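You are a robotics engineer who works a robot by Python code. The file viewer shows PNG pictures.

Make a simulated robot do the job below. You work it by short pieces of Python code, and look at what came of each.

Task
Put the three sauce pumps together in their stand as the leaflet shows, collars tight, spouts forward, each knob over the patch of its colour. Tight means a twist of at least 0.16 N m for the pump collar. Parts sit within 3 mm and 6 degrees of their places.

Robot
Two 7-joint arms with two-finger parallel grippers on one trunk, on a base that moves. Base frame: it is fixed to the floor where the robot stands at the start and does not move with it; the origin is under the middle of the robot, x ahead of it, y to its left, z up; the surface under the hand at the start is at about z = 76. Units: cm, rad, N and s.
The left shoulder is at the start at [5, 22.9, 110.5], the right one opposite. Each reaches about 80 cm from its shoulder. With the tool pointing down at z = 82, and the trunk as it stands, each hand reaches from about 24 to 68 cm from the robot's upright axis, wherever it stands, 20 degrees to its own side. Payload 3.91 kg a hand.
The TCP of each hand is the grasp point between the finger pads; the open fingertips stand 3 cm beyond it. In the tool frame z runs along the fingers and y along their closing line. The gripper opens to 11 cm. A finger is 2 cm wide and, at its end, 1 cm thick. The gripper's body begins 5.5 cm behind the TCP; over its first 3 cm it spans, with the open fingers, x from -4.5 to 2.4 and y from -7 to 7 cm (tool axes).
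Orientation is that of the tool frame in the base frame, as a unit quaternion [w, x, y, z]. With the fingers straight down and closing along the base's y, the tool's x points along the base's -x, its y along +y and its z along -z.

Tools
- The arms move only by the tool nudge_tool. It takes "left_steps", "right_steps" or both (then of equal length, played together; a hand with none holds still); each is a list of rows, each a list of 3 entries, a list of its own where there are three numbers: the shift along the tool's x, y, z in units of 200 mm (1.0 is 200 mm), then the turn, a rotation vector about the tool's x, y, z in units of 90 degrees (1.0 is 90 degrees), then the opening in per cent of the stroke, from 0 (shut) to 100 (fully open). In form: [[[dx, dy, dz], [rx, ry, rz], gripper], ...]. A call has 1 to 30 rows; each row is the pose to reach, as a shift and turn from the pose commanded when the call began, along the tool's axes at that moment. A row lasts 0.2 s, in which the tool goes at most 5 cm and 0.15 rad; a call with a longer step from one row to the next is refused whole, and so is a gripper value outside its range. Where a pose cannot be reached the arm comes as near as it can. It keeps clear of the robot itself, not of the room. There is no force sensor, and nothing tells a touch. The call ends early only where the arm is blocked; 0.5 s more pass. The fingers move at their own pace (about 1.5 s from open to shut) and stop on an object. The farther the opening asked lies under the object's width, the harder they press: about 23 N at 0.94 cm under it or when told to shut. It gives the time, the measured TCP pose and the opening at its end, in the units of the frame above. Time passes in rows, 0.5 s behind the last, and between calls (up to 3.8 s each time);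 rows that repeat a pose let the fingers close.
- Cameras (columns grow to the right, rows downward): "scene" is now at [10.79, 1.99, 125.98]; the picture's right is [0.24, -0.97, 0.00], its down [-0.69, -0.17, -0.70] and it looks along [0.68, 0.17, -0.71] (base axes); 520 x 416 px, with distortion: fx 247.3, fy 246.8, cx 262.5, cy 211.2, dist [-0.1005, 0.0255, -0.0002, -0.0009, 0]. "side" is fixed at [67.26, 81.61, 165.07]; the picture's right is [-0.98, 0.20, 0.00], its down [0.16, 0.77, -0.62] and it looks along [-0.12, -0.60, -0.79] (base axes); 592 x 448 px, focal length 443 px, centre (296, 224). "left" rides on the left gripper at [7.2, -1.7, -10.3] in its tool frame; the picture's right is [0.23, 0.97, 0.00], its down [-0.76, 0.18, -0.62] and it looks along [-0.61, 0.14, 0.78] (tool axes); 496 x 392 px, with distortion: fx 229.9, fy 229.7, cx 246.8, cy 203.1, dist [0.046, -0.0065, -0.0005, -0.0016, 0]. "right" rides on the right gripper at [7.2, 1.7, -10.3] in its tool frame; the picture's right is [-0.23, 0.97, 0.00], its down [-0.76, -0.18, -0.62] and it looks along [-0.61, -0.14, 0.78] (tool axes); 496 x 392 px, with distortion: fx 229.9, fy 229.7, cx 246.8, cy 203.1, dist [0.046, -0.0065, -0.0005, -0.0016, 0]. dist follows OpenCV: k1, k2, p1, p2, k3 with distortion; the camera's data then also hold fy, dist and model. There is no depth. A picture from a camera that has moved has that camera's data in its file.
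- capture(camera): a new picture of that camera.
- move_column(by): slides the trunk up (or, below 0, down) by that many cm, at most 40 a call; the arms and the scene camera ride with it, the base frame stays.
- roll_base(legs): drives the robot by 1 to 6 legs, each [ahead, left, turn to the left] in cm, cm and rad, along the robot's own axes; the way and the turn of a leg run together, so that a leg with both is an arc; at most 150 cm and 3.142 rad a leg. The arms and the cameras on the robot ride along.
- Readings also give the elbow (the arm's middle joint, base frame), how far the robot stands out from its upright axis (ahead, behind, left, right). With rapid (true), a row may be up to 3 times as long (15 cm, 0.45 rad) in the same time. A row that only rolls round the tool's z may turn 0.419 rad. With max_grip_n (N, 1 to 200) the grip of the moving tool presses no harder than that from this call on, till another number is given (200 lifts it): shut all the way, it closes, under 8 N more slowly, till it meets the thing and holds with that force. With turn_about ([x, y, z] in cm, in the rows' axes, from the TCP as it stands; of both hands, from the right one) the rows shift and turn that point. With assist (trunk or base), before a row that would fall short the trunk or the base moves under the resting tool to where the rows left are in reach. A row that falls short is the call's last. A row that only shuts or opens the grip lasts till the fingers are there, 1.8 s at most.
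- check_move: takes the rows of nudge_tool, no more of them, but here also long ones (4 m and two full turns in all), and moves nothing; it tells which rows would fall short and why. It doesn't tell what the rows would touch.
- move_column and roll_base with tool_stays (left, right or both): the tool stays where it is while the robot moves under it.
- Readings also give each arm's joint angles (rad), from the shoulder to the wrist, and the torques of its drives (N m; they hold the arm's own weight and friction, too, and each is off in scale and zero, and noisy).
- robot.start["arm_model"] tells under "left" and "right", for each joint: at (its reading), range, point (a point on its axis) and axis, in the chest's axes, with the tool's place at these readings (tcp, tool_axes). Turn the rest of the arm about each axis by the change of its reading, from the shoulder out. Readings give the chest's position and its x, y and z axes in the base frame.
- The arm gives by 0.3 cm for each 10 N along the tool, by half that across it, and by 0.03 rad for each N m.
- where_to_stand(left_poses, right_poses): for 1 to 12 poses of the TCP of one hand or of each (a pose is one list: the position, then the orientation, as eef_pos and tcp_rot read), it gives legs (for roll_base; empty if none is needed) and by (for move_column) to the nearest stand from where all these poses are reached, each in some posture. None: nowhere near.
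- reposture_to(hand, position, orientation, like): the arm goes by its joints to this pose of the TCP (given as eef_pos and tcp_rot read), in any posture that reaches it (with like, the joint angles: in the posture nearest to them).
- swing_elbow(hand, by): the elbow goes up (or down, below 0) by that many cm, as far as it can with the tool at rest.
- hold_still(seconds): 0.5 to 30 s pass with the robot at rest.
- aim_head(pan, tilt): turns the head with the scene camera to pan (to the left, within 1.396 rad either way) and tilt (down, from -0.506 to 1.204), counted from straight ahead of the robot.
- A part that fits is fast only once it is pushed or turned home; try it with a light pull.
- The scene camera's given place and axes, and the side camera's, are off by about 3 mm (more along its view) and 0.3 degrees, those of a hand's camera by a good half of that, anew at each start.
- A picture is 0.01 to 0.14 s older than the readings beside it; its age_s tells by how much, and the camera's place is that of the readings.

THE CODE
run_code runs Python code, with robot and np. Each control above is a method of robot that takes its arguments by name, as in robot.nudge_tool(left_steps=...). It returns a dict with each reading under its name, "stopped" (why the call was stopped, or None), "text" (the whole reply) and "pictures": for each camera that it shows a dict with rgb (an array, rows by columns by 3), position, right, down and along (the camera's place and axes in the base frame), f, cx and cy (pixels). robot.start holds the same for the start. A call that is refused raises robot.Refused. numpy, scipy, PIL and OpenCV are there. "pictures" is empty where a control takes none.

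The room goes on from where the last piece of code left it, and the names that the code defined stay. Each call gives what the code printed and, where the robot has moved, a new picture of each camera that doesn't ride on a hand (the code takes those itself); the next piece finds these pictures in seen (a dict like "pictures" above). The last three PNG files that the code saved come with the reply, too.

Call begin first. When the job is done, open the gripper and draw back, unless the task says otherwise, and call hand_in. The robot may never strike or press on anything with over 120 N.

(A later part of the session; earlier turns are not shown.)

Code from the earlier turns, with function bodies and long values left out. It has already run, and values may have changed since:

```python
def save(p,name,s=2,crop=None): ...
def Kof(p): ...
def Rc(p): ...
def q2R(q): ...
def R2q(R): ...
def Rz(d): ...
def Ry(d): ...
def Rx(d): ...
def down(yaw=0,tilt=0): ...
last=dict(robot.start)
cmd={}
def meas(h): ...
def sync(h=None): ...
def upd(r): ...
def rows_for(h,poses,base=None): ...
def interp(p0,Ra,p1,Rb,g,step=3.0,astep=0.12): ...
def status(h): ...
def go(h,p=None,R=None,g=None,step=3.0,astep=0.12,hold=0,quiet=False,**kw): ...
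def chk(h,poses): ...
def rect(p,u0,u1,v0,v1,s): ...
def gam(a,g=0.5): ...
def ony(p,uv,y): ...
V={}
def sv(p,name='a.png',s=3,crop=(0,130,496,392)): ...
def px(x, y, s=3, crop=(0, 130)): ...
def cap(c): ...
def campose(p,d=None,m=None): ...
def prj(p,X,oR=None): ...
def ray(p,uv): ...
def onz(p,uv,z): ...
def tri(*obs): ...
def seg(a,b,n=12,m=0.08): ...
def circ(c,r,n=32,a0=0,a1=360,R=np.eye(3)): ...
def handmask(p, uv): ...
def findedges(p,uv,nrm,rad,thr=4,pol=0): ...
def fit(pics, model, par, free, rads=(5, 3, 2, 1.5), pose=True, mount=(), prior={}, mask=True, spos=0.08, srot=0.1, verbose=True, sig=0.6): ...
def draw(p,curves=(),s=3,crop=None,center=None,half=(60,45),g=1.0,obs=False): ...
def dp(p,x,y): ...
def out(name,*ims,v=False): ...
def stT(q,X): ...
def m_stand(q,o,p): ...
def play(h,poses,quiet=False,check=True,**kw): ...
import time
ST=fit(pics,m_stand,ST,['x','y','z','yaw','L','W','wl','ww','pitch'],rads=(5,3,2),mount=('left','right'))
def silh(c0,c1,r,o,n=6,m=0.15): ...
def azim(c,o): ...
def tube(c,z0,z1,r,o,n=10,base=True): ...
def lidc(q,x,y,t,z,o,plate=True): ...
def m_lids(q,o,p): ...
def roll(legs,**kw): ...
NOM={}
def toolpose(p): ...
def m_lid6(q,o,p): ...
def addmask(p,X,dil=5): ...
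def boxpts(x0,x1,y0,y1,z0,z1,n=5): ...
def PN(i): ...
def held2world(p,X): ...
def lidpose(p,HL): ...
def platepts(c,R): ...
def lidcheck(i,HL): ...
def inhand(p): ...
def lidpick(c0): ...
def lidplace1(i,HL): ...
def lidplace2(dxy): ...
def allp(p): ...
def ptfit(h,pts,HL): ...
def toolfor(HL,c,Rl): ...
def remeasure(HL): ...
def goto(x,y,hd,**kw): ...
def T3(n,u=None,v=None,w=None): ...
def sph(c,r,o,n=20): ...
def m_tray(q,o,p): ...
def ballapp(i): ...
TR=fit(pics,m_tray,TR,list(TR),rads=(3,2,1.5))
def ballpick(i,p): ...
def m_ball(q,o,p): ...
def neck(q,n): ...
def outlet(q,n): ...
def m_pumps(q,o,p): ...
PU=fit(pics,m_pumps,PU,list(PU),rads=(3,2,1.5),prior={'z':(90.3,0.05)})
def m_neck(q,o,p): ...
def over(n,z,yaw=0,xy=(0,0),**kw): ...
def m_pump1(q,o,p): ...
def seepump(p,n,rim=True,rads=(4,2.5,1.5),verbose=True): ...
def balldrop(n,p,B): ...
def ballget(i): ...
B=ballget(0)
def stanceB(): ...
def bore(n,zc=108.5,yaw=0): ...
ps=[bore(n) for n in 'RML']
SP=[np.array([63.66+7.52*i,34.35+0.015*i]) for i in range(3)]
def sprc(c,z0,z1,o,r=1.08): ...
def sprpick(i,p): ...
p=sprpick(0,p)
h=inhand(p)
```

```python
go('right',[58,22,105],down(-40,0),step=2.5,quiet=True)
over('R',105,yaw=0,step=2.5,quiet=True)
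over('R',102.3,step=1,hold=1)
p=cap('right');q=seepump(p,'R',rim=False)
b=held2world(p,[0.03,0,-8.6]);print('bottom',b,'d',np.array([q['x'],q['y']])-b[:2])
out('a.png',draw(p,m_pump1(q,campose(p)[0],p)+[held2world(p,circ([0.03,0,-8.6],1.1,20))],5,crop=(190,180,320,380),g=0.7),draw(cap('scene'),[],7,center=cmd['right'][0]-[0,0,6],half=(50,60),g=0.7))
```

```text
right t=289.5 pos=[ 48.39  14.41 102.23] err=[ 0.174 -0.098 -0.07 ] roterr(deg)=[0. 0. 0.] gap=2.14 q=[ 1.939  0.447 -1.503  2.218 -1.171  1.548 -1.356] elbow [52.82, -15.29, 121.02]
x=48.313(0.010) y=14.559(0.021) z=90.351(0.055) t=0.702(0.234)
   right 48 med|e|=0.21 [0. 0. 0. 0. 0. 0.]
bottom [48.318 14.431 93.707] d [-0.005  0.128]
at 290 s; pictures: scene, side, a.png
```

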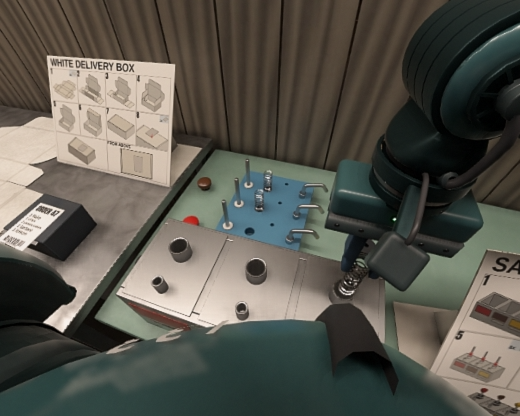

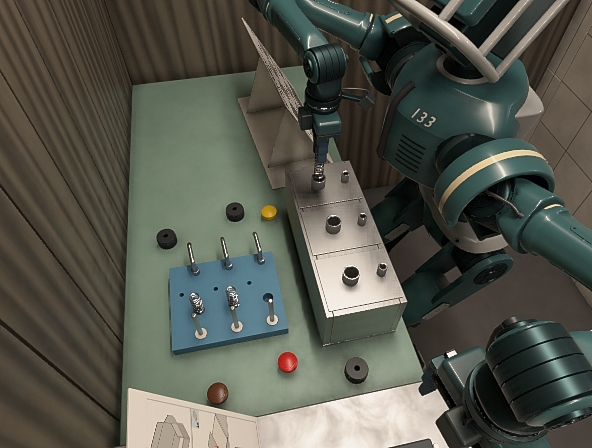

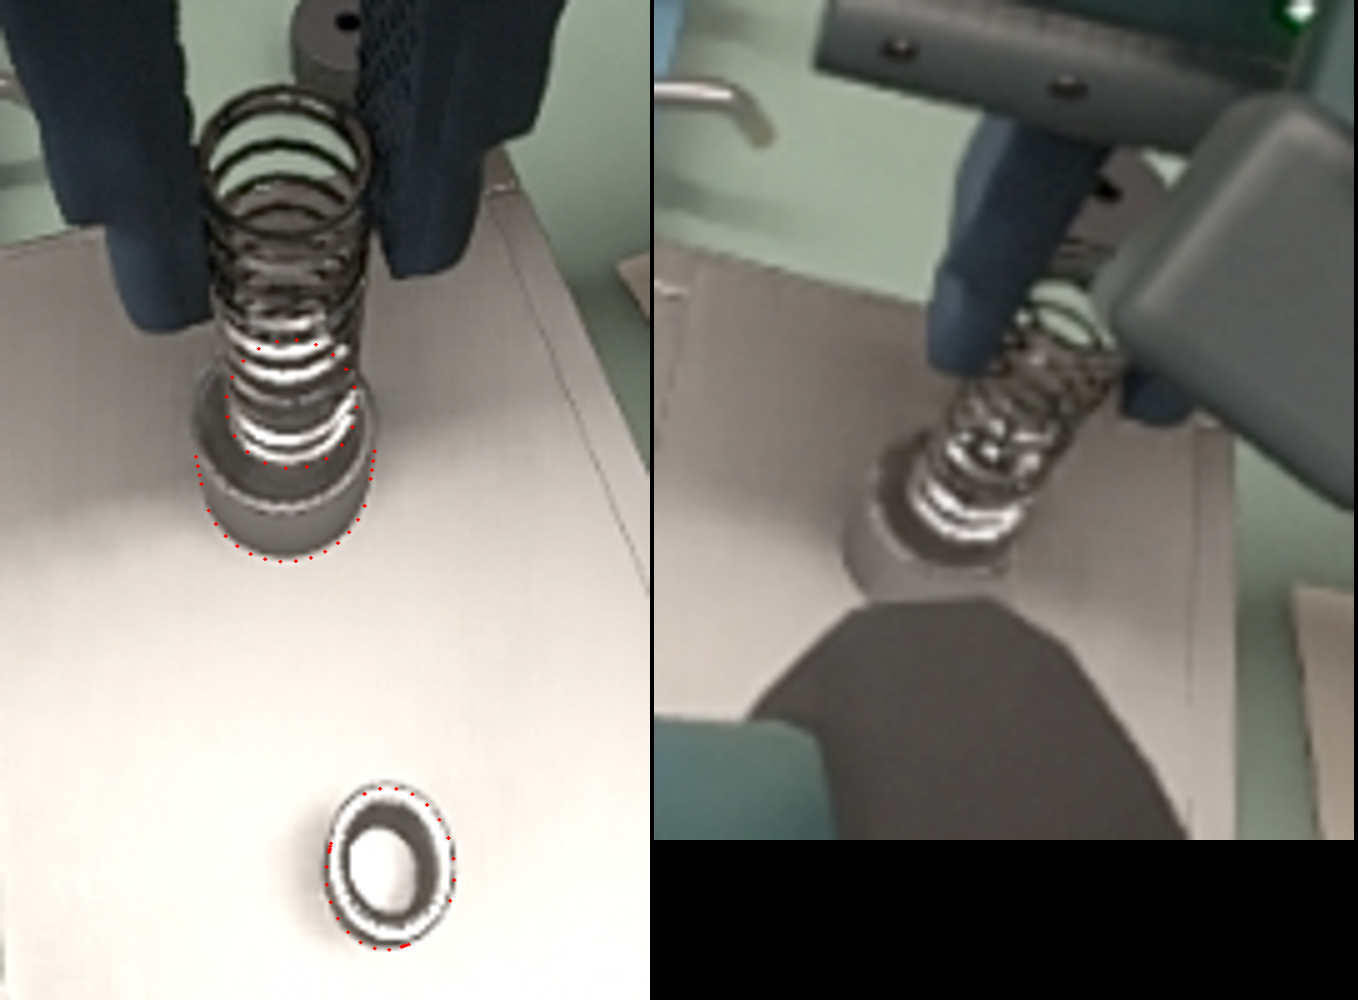

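```python
def tq(h='right'): return np.array(last[h+'_joint torques'])
def descend(zs,xy=None,step=0.3,lim=0.3,h='right',show=True):
    c=cmd[h][0].copy()
    if xy is not None: c[:2]+=xy;go(h,c,hold=1,quiet=True)
    e0=meas(h)[0]-cmd[h][0];t0=tq(h)
    for z in zs:
        go(h,[c[0],c[1],z],step=step,quiet=True)
        e=meas(h)[0]-cmd[h][0]-e0
        if show: print('  z %.2f dev'%z,e,'dtq',tq(h)-t0,'gap',last[h+'_finger_gap'])
        if e[2]>lim: print('  contact');return False
    return True
ok=descend([101.5,101,100.4,99.5,98,96.2],xy=[0.05,0.12])
p1=cap('right')
out('a.png',draw(p1,[],5,crop=(190,180,320,380),g=0.7))
```

```text
z 101.50 dev [-0.09 -0.1  -0.04] dtq [ 0.29  0.38  0.16  0.42  0.06 -0.03  0.02] gap 2.14
  z 101.00 dev [-0.05 -0.15 -0.02] dtq [ 0.11  0.1  -0.07  0.58 -0.04 -0.1   0.06] gap 2.14
  z 100.40 dev [-0.13 -0.09 -0.07] dtq [ 0.25  0.44 -0.02  0.64  0.01 -0.08  0.07] gap 2.14
  z 99.50 dev [-0.14 -0.06 -0.09] dtq [ 0.35 -0.05  0.01  0.87 -0.03 -0.1   0.09] gap 2.14
  z 98.00 dev [-0.03 -0.13 -0.02] dtq [ 0.25 -0.03  0.1   0.95 -0.01 -0.07  0.06] gap 2.14
  z 96.20 dev [-0.04 -0.06  0.01] dtq [ 0.23 -0.11 -0.2   1.35 -0.05 -0.12  0.09] gap 2.14
at 296 s; pictures: scene, side, a.png
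```

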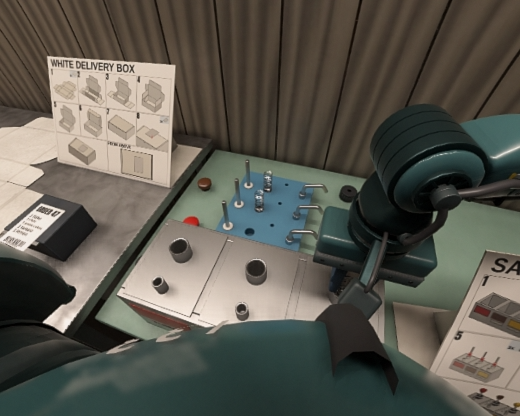

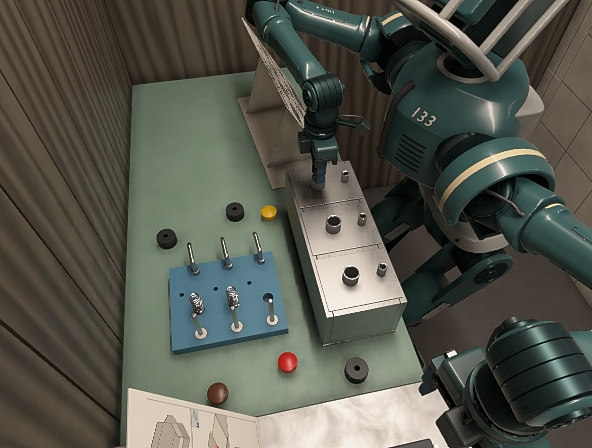

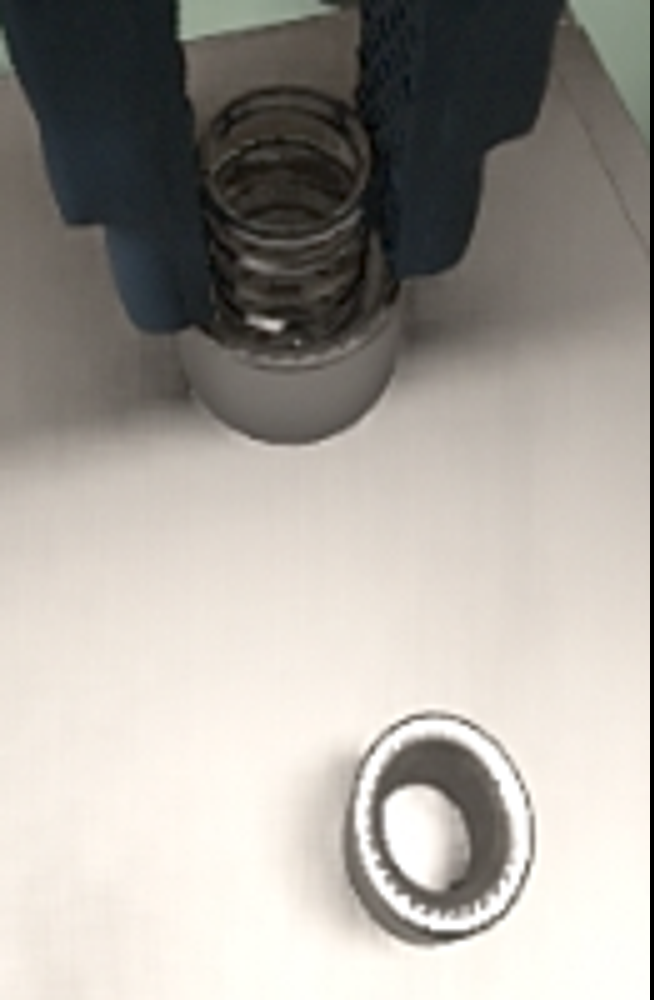

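```python
go('right',g=32,hold=4,quiet=True)
V['cR']=cap('right')
go('right',cmd['right'][0]+[0,0,4],g=40,step=1.5,quiet=True)
p=bore('R');V['bR']=p
out('a.png',draw(V['cR'],[],4,crop=(190,180,320,380),g=0.7),draw(p,[],8,center=neck(PU,'R'),half=(38,38),g=0.55))
def stanceA():
    go('right',[60,14,106],down(-30,0),quiet=True)
    goto(21.2,25,0);roll([[0,0,0.23-last['robot x, y, heading'][2]]])
stanceA()
def sprapp(i):
    go('right',[*SP[i],100],down(-90,0),g=40,quiet=True)
    go('right',[*SP[i],88.5],step=1.5,hold=1)
    p=cap('right');fit([p],m_tray,TR,[],rads=(3,2,1.5))
    print('tool',toolpose(p)[0],'cmd',cmd['right'][0]);return p
p=sprapp(1)
out('b.png',draw(p,sum([sprc(c,78.57,84.1,campose(p)[0],1.1) for c in SP[1:]],[]),4,crop=(60,150,340,392)))
```

```text
base [21.24, 24.97, 0.008] stopped None stands out [44.3, 29.5, 62.1, 39.6]
base [21.08, 25.5, 0.232] stopped None stands out [44.3, 29.5, 62.1, 39.6]
right t=308.8 pos=[71.01 34.49 88.39] err=[-0.17   0.125 -0.11 ] roterr(deg)=[-0.081  0.081  0.162] gap=4.47 q=[ 1.719  0.208 -1.904  1.353 -1.36   1.312 -0.248] elbow [62.35, 6.76, 114.93]

   right 109 med|e|=0.17 [-0.118 -0.026 -0.045  0.013 -0.067  0.002]
tool [70.962 34.357 88.381] cmd [71.18  34.365 88.5  ]
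at 309 s; pictures: scene, side, a.png, b.png
```

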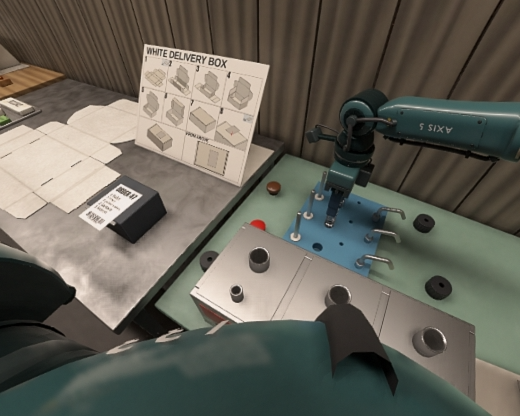

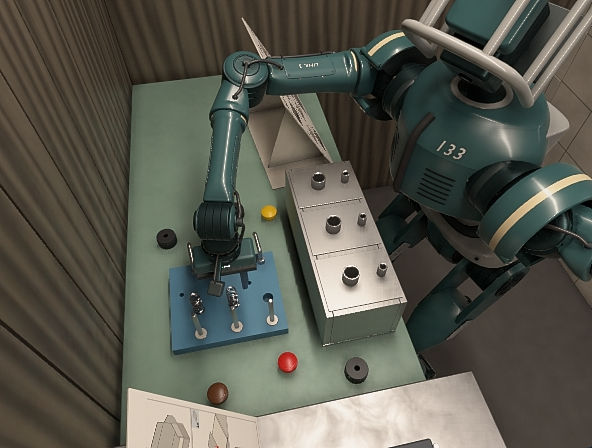

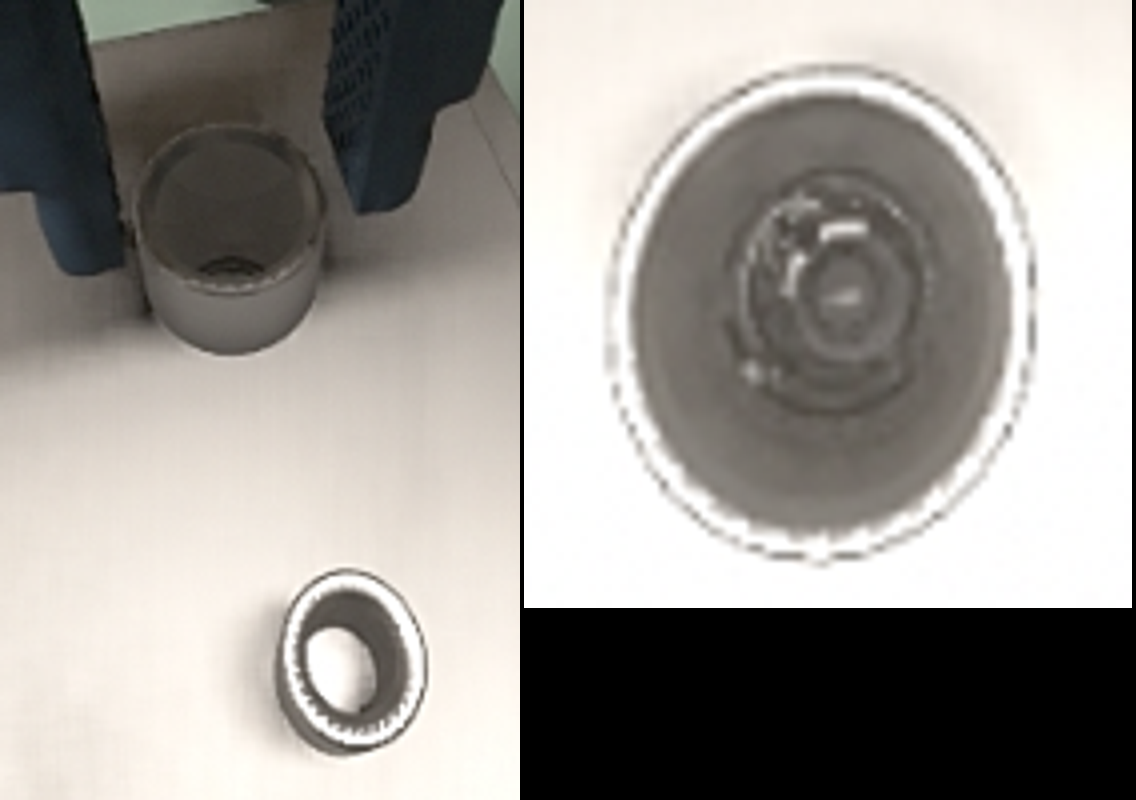

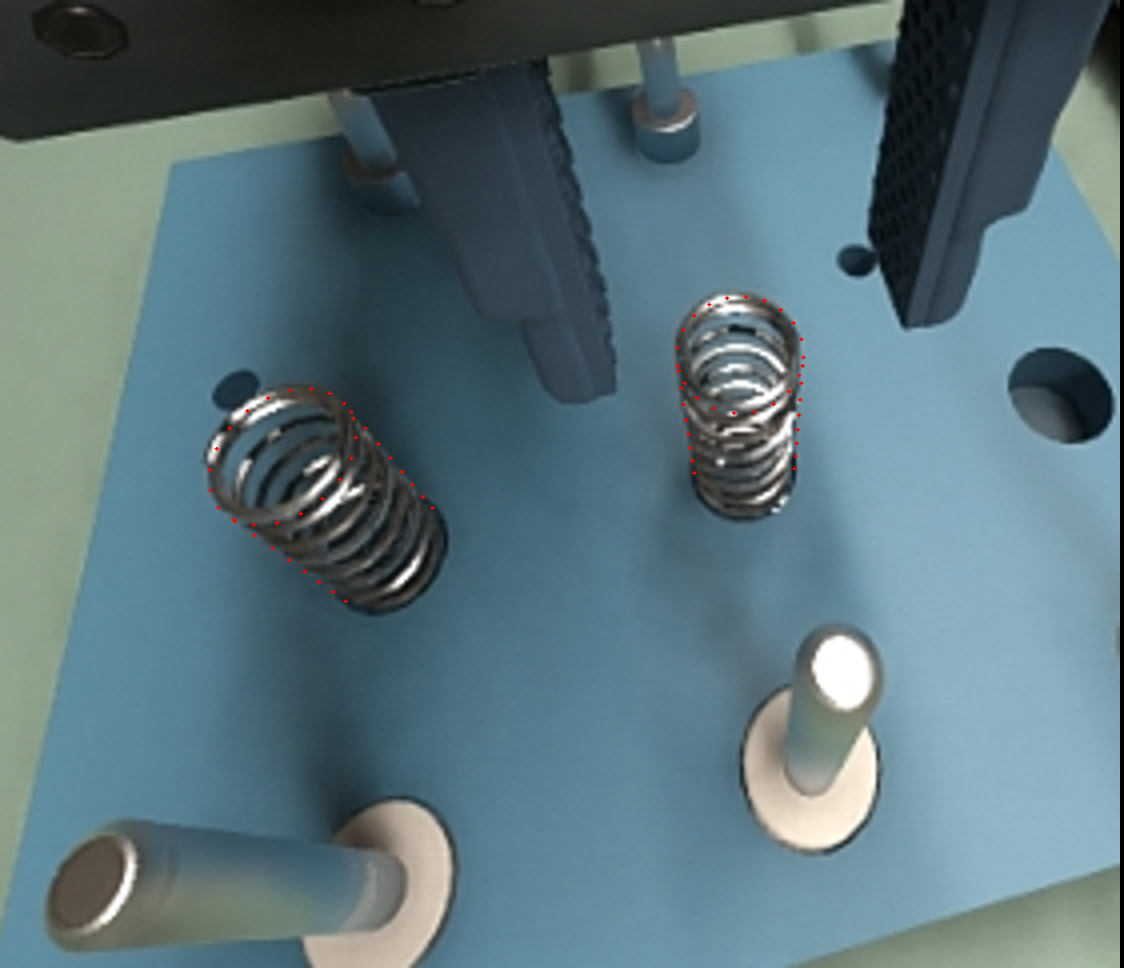

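```python
def sprover(n,i,p):
    p=sprpick(i,p)
    assert 2.0<last['right_finger_gap']<2.3
    go('right',[60,0.5*(SP[i][1]+PU['y'+n]),105],down(-40,0),step=2.5,quiet=True)
    over(n,105,yaw=0,step=2.5,quiet=True)
    over(n,102.3,step=1,hold=1)
    p=cap('right');q=seepump(p,n,rim=False)
    b=held2world(p,[0.03,0,-8.6]);d=np.array([q['x']+0.05,q['y']])-b[:2];print('bottom',b,'d',d)
    out('a.png',draw(p,m_pump1(q,campose(p)[0],p)+[held2world(p,circ([0.03,0,-8.6],1.1,20))],5,crop=(190,180,320,380),g=0.7))
    return d
d=sprover('M',1,p)
```

```text
right t=312.5 pos=[71.32 34.37 85.24] err=[-0.078 -0.003 -0.179] roterr(deg)=[0.243 0.081 0.162] gap=2.13 q=[ 1.669  0.199 -1.93   1.33  -1.386  1.264 -0.258] elbow [62.28, 6.96, 112.94]
right t=315.9 pos=[ 71.24  34.39 103.25] err=[-0.158  0.017 -0.169] roterr(deg)=[0.243 0.081 0.162] gap=2.13 q=[ 1.939  0.213 -1.765  1.279 -1.192  1.567 -0.312] elbow [60.28, 6.1, 121.37]
right t=320.5 pos=[ 47.93  27.44 102.24] err=[-0.082  0.122 -0.06 ] roterr(deg)=[0.    0.115 0.115] gap=2.13 q=[ 1.953  0.417 -1.506  2.229 -1.157  1.527 -1.096] elbow [60.04, 0.12, 121.87]
x=48.090(0.012) y=27.181(0.021) z=90.339(0.055) t=0.522(0.238)
   right 49 med|e|=0.34 [0. 0. 0. 0. 0. 0.]
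bottom [47.874 27.205 93.722] d [ 0.266 -0.024]
at 321 s; pictures: scene, side, a.png
```

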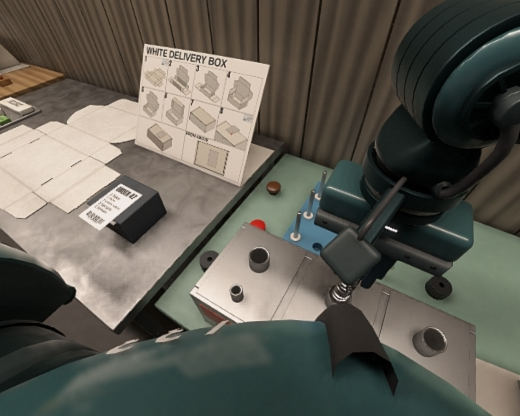

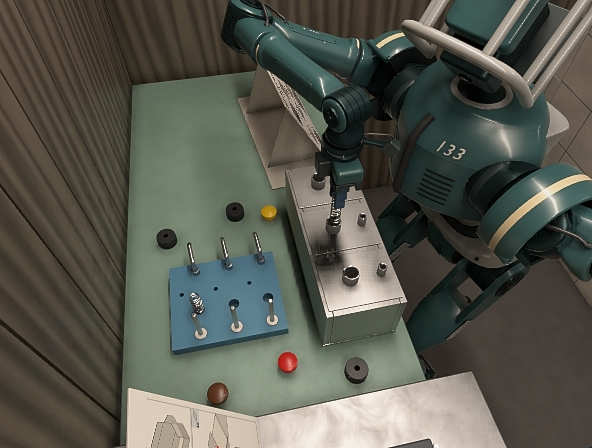

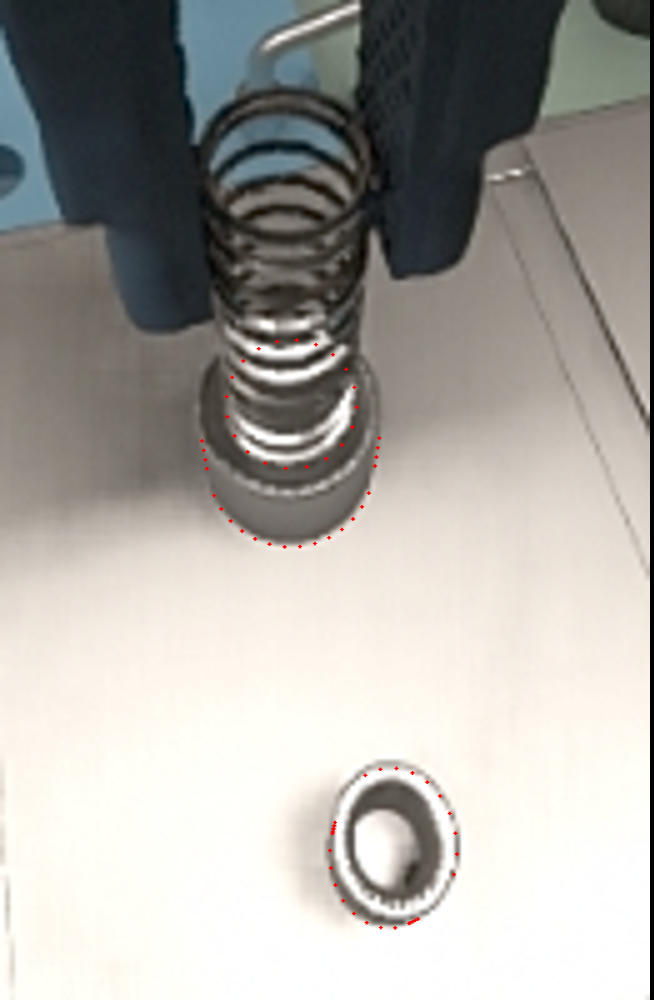

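```python
def sprin(n,d):
    assert np.abs(d).max()<0.5
    ok=descend([101.2,100.5,99,96.2],xy=d)
    assert ok
    p1=cap('right')
    go('right',g=32,hold=4,quiet=True)
    V['c'+n]=cap('right')
    go('right',cmd['right'][0]+[0,0,4],g=40,step=1.5,quiet=True)
    p=bore(n);V['b'+n]=p
    out('b.png',draw(p1,[],3,crop=(190,180,320,380),g=0.7),draw(V['c'+n],[],3,crop=(190,180,320,380),g=0.7),draw(p,[],8,center=neck(PU,n),half=(38,38),g=0.55))
sprin('M',d)
go('right',[60,30,102],down(-40,0),quiet=True)
p=sprapp(2)
d=sprover('L',2,p)
```

```text
z 101.20 dev [0.07 0.16 0.02] dtq [ 0.1  -0.72 -0.01 -0.06 -0.01 -0.09  0.04] gap 2.13
  z 100.50 dev [ 0.18  0.06 -0.03] dtq [ 0.16 -0.76  0.03  0.54 -0.05 -0.13  0.06] gap 2.13
  z 99.00 dev [0.18 0.06 0.04] dtq [ 0.05 -0.61  0.04  0.65 -0.03 -0.09  0.03] gap 2.13
  z 96.20 dev [ 0.12  0.08 -0.01] dtq [ 0.19 -0.95 -0.07  1.13 -0.06 -0.12  0.06] gap 2.13
right t=336.2 pos=[78.54 34.48 88.43] err=[-0.16  0.1  -0.07] roterr(deg)=[ 0.243 -0.081  0.162] gap=4.43 q=[ 1.66   0.105 -1.885  0.946 -1.314  1.374 -0.539] elbow [61.91, 10.07, 112.52]

   right 110 med|e|=0.16 [ 0.083  0.097 -0.028 -0.042 -0.091 -0.029]
tool [78.436 34.401 88.463] cmd [78.7  34.38 88.5 ]
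right t=340.0 pos=[78.84 34.5  85.29] err=[-0.124  0.141 -0.047] roterr(deg)=[0.324 0.    0.162] gap=2.13 q=[ 1.604  0.089 -1.901  0.908 -1.337  1.332 -0.557] elbow [62.0, 10.43, 110.89]
right t=343.3 pos=[ 78.87  34.36 103.31] err=[-0.094  0.001 -0.027] roterr(deg)=[0.324 0.    0.162] gap=2.13 q=[ 1.871  0.072 -1.77   0.826 -1.229  1.644 -0.604] elbow [60.34, 10.88, 119.16]
right t=348.0 pos=[ 47.73  40.26 102.26] err=[-0.147  0.067 -0.04 ] roterr(deg)=[ 0.115  0.115 -0.115] gap=2.13 q=[ 1.923  0.012 -1.525  1.805 -1.215  1.534 -1.114] elbow [59.25, 12.32, 121.51]
x=47.880(0.013) y=39.959(0.020) z=90.342(0.055) t=0.331(0.227)
   right 50 med|e|=0.27 [0. 0. 0. 0. 0. 0.]
bottom [47.62  40.001 93.72 ] d [ 0.311 -0.042]
at 348 s; pictures: scene, side, b.png, a.png
```

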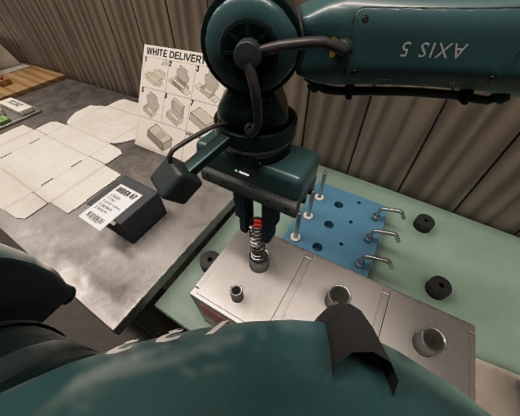

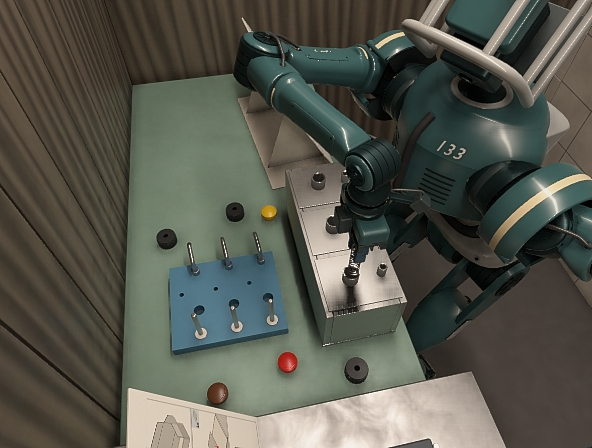

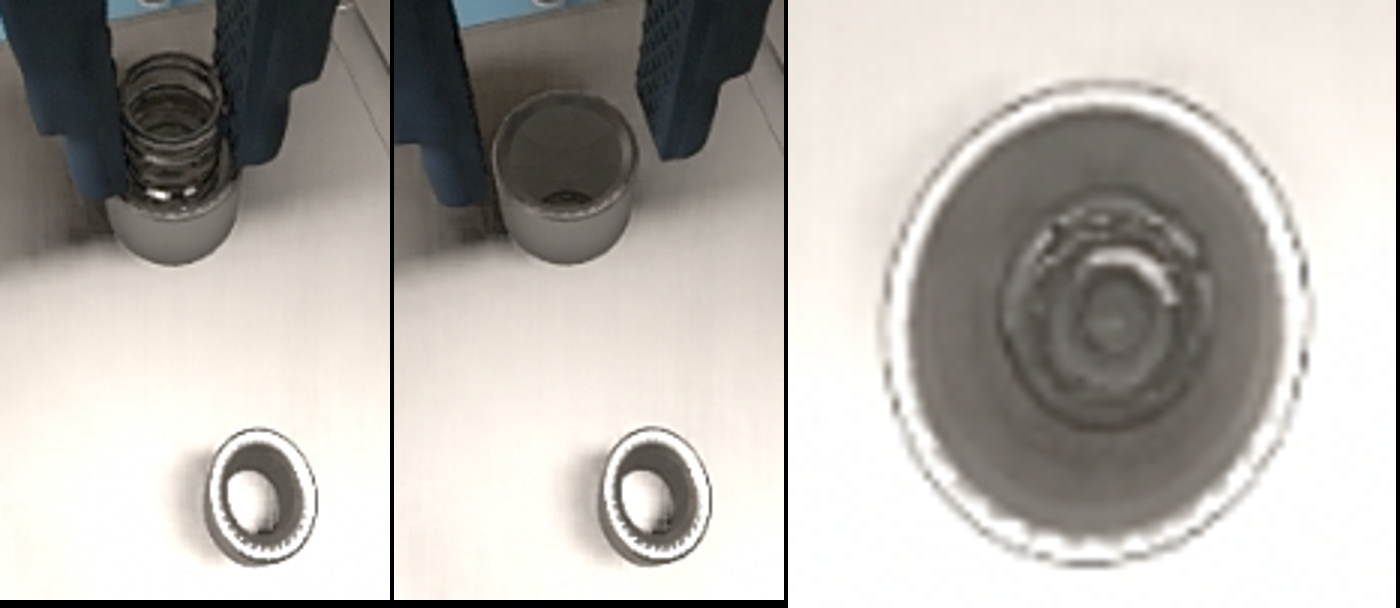

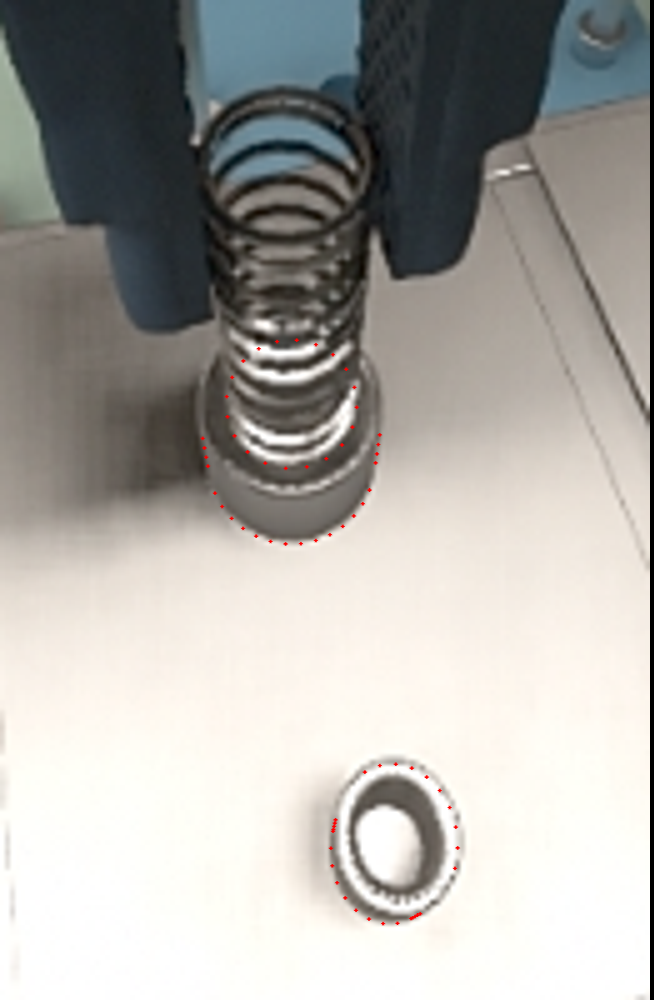

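```python
sprin('L',d)
out('a.png',draw(V['cL'],m_pumps(PU,campose(V['cL'])[0],V['cL']),3))
```

```text
z 101.20 dev [0.09 0.12 0.04] dtq [ 0.12 -0.88 -0.17  0.37 -0.09 -0.12  0.11] gap 2.13
  z 100.50 dev [0.07 0.29 0.13] dtq [ 0.04 -0.95 -0.15  0.48 -0.09 -0.13  0.05] gap 2.13
  z 99.00 dev [0.15 0.11 0.14] dtq [ 0.43 -0.84  0.07  0.68 -0.06 -0.13  0.08] gap 2.13
  z 96.20 dev [0.12 0.16 0.08] dtq [ 0.22 -1.35  0.01  0.99 -0.08 -0.11  0.08] gap 2.13
at 358 s; pictures: scene, side, b.png, a.png
```

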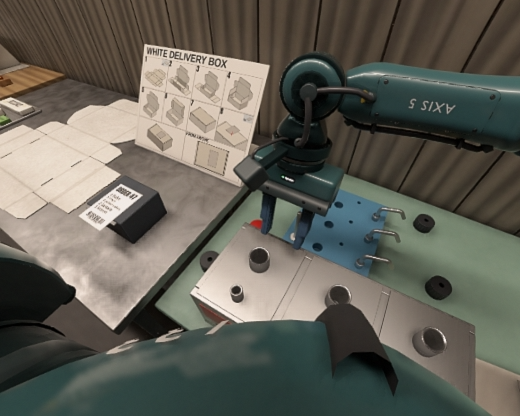

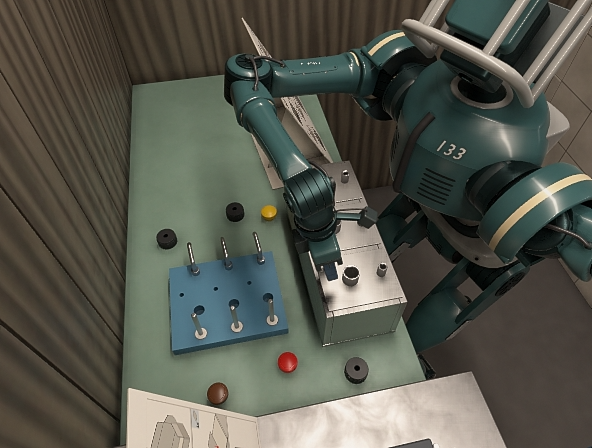

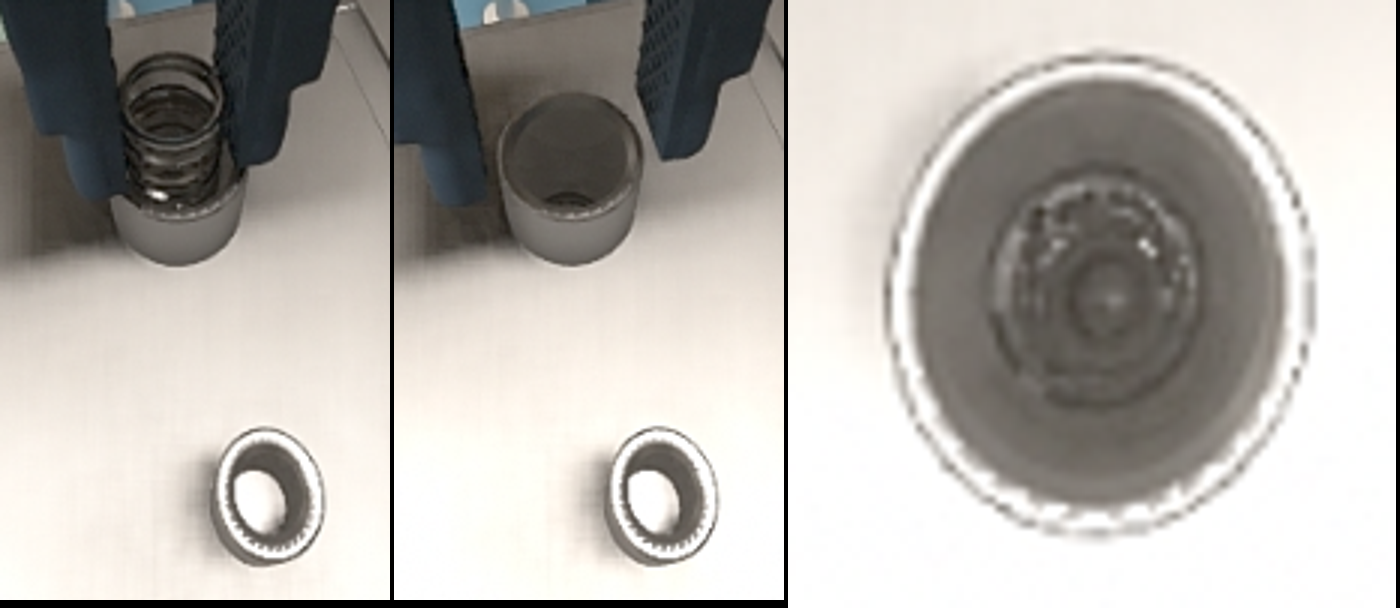

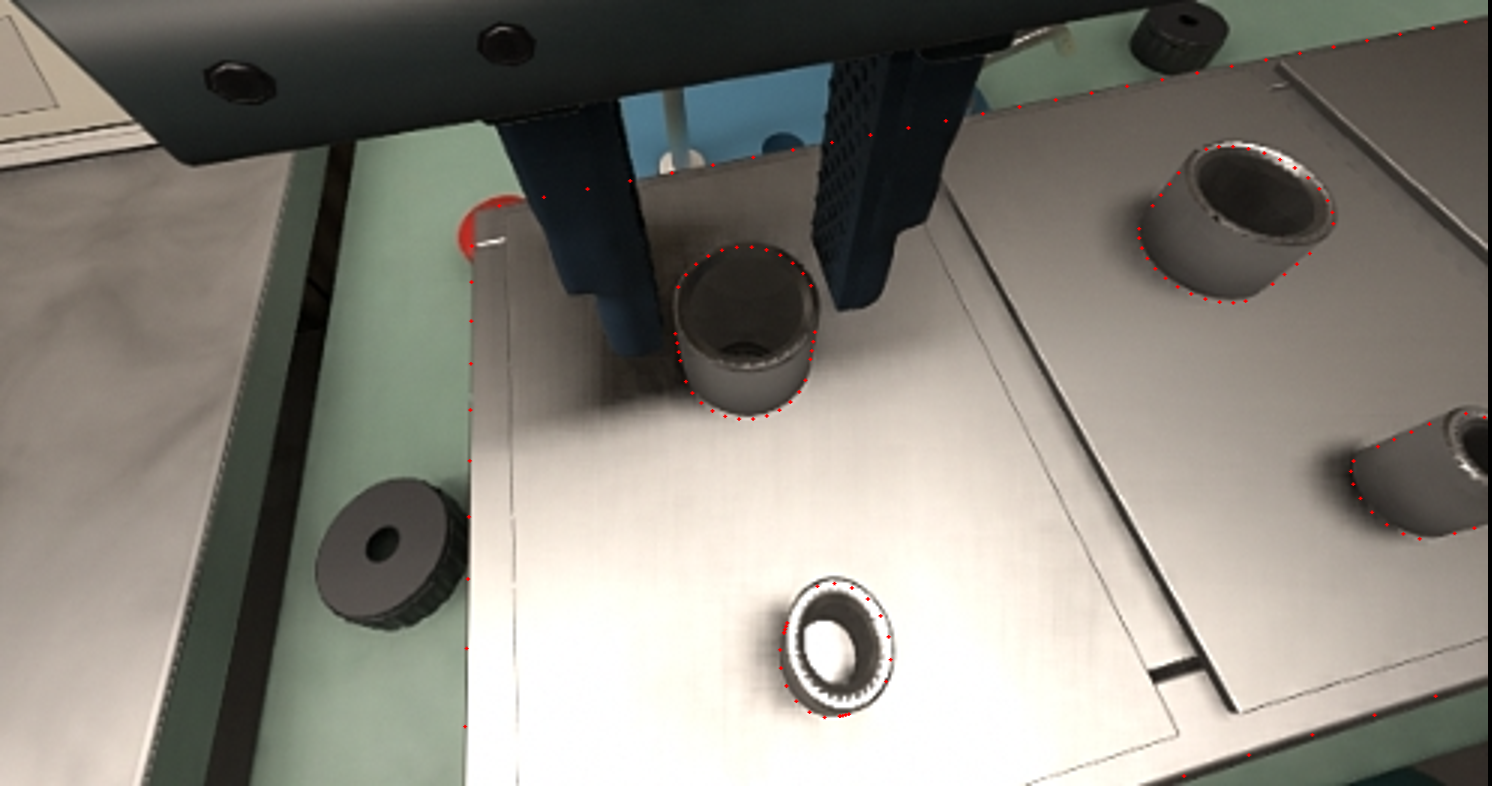

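```python
def tube2(c,z0,z1,r,o,n=16,top=True,base=True,pol=1):
    c=np.array(c[:2],float);az=azim(c,o);d=np.linalg.norm(o[:2]-c);al=np.degrees(np.arccos(min(r/d,1)))
    cs=[]
    if top: cs.append((circ([*c,z1],r,n,az+al+8,az+352-al),pol))
    if al>30:
        if base: cs.append((circ([*c,z0],r,n*2//3,az-al+5,az+al-5),pol))
        s=silh([*c,z0],[*c,z1],r,o,3,0.2);cs+=[(s[0],pol),(s[1],-pol)]
    else:
        if base: cs.append((circ([*c,z1],r,n*2//3,az-al-8,az+al+8),pol))
        cs+=[(circ([*c,z1],r,3,az+90,az+95),pol),(circ([*c,z1],r,3,az-95,az-90),pol)]
    return cs
def m_pumps(q,o,p):
    s=dict(ST,x=q['sx'],y=q['sy'],yaw=q['syaw'],L=q['sL'],W=q['sW']);cs=m_stand(s,o,p)[:4]
    for n in p.get('pumps','RML'):
        if n not in p.get('noneck',''): cs+=tube2(neck(q,n),q['z'],q['z']+q['hn'],q['rn'],o,16,top=n not in p.get('notop',''))
        if n not in p.get('noout',''): cs+=tube2(outlet(q,n),q['z'],q['z']+q['ho'],q['ro'],o,12)
    return cs
pics=[V[k] for k in('p1a','p0a','p0b','pa','pb','pc','cR','cM','cL','bR','bM','bL')]
t0=time.time()
PU=fit(pics,m_pumps,PU,list(PU),rads=(3,2,1.5),prior={'z':(90.32,0.05)})
print(time.time()-t0)
S2=dict(ST,x=PU['sx'],y=PU['sy'],yaw=PU['syaw'])
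for i,n in zip((-1,0,1),'RML'): print(n,neck(PU,n)-stT(S2,[1.5,i*12.78,0]),PU['t'+n]-PU['syaw'])
ims=[draw(V[k],m_pumps(PU,campose(V[k])[0],V[k]),3) for k in('cM','bM')]
out('a.png',*ims,v=True)
```

```text
z=90.390(0.020) hn=2.249(0.019) rn=1.641(0.004) ho=2.527(0.046) ro=0.906(0.004) do=6.328(0.009) sx=46.551(0.024) sy=27.308(0.026) syaw=0.495(0.041) sL=15.733(0.017) sW=39.182(0.043) xR=48.233(0.025) yR=14.499(0.028) tR=0.576(0.103) xM=48.030(0.025) yM=27.310(0.025) tM=0.454(0.113) xL=47.886(0.026) yL=40.145(0.031) tL=0.490(0.139)
   right 85 med|e|=0.17 [-0.043  0.019 -0.139  0.025  0.05  -0.039]
   right 81 med|e|=0.13 [ 0.039 -0.066  0.058 -0.031  0.036  0.056]
   right 141 med|e|=0.21 [-0.06   0.141 -0.018  0.017  0.075  0.041]
   right 101 med|e|=0.23 [ 0.084 -0.054 -0.006  0.016 -0.022 -0.02 ]
   right 118 med|e|=0.27 [-0.004 -0.042  0.019  0.072 -0.031  0.039]
   right 83 med|e|=0.11 [ 0.106 -0.023  0.01  -0.015 -0.052 -0.012]
   right 92 med|e|=0.15 [ 0.011  0.001  0.082  0.007  0.003 -0.013]
   right 139 med|e|=0.19 [-0.002  0.007 -0.06   0.049  0.013 -0.005]
   right 116 med|e|=0.18 [-0.054  0.005 -0.013  0.017  0.041  0.036]
   right 55 med|e|=0.16 [-0.042 -0.028 -0.005 -0.043  0.053 -0.036]
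   right 107 med|e|=0.32 [ 0.08   0.028  0.059  0.084  0.053 -0.043]
   right 85 med|e|=0.29 [-0.115  0.012 -0.044  0.132  0.053 -0.128]
98.7687919139862
R [ 0.072 -0.042  2.651] 0.08105963188123755
M [-0.022 -0.011  2.651] -0.040472355389451986
L [-0.055  0.044  2.651] -0.004828344087166814
at 358 s; pictures: a.png
```

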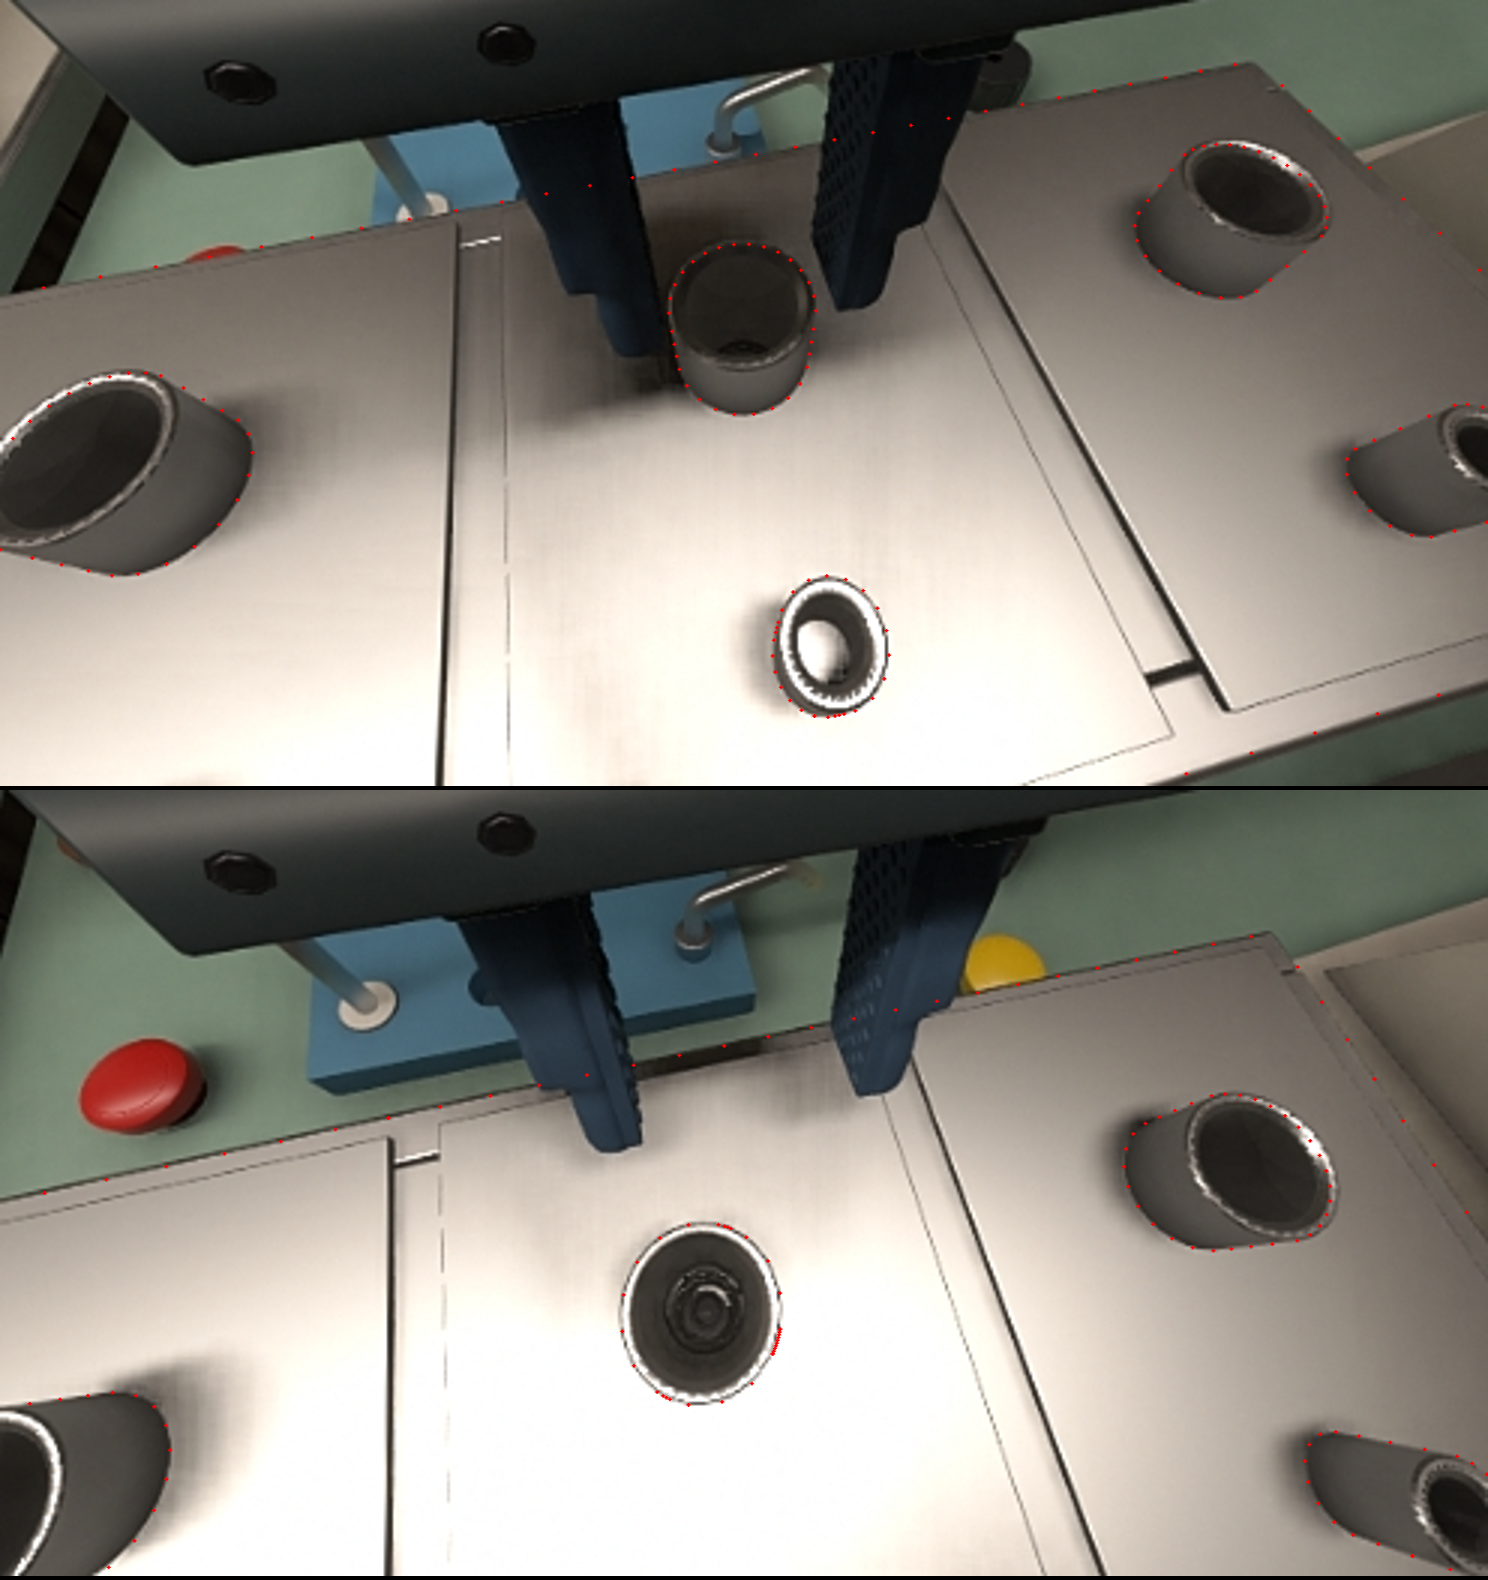

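```python
def m_tray2(q,o,p):
    z=q['z'];cs=[seg([q['x0'],q['y0'],z],[q['x0'],q['y1'],z]),seg([q['x1'],q['y0'],z],[q['x1'],q['y1'],z]),seg([q['x0'],q['y0'],z],[q['x1'],q['y0'],z]),seg([q['x0'],q['y1'],z],[q['x1'],q['y1'],z])]
    for i in PLEFT:
        c=[q['px%d'%i],q['py%d'%i]];az=azim(c,o)
        cs.append(circ([*c,q['zp']],q['rp'],14,az-140,az+140))
        cs+=silh([*c,80.5],[*c,q['zr']],q['rr'],o,6)+[circ([*c,q['zr']],q['rr'],5,az+120,az+240)]
    return cs
PLEFT=[0,1,2]
def plapp(i):
    c=np.array([TR['px%d'%i],TR['py%d'%i]])
    go('right',[c[0]-4,c[1]-3,99],down(-90,0),g=30,quiet=True)
    go('right',[*c,93],step=1.5,quiet=True)
    go('right',[*c,91],step=1.5,hold=1)
    p=cap('right');fit([p],m_tray2,TR,[],rads=(3,2,1.5))
    print('tool',toolpose(p)[0],'cmd',cmd['right'][0]);return p
go('right',[58,38,101],down(-20,0),quiet=True)
p=plapp(2)
out('a.png',draw(p,m_tray2(TR,campose(p)[0],p),3))
```

```text
right t=364.1 pos=[78.52 39.83 91.09] err=[-0.177 -0.027  0.09 ] roterr(deg)=[-0.243 -0.081 -0.   ] gap=3.28 q=[ 1.644 -0.12  -1.838  0.627 -1.306  1.473 -0.614] elbow [59.87, 16.5, 112.55]

   right 116 med|e|=0.12 [-0.024  0.017  0.004 -0.047 -0.059 -0.06 ]
tool [78.438 39.868 91.036] cmd [78.697 39.857 91.   ]
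at 364 s; pictures: scene, side, a.png
```

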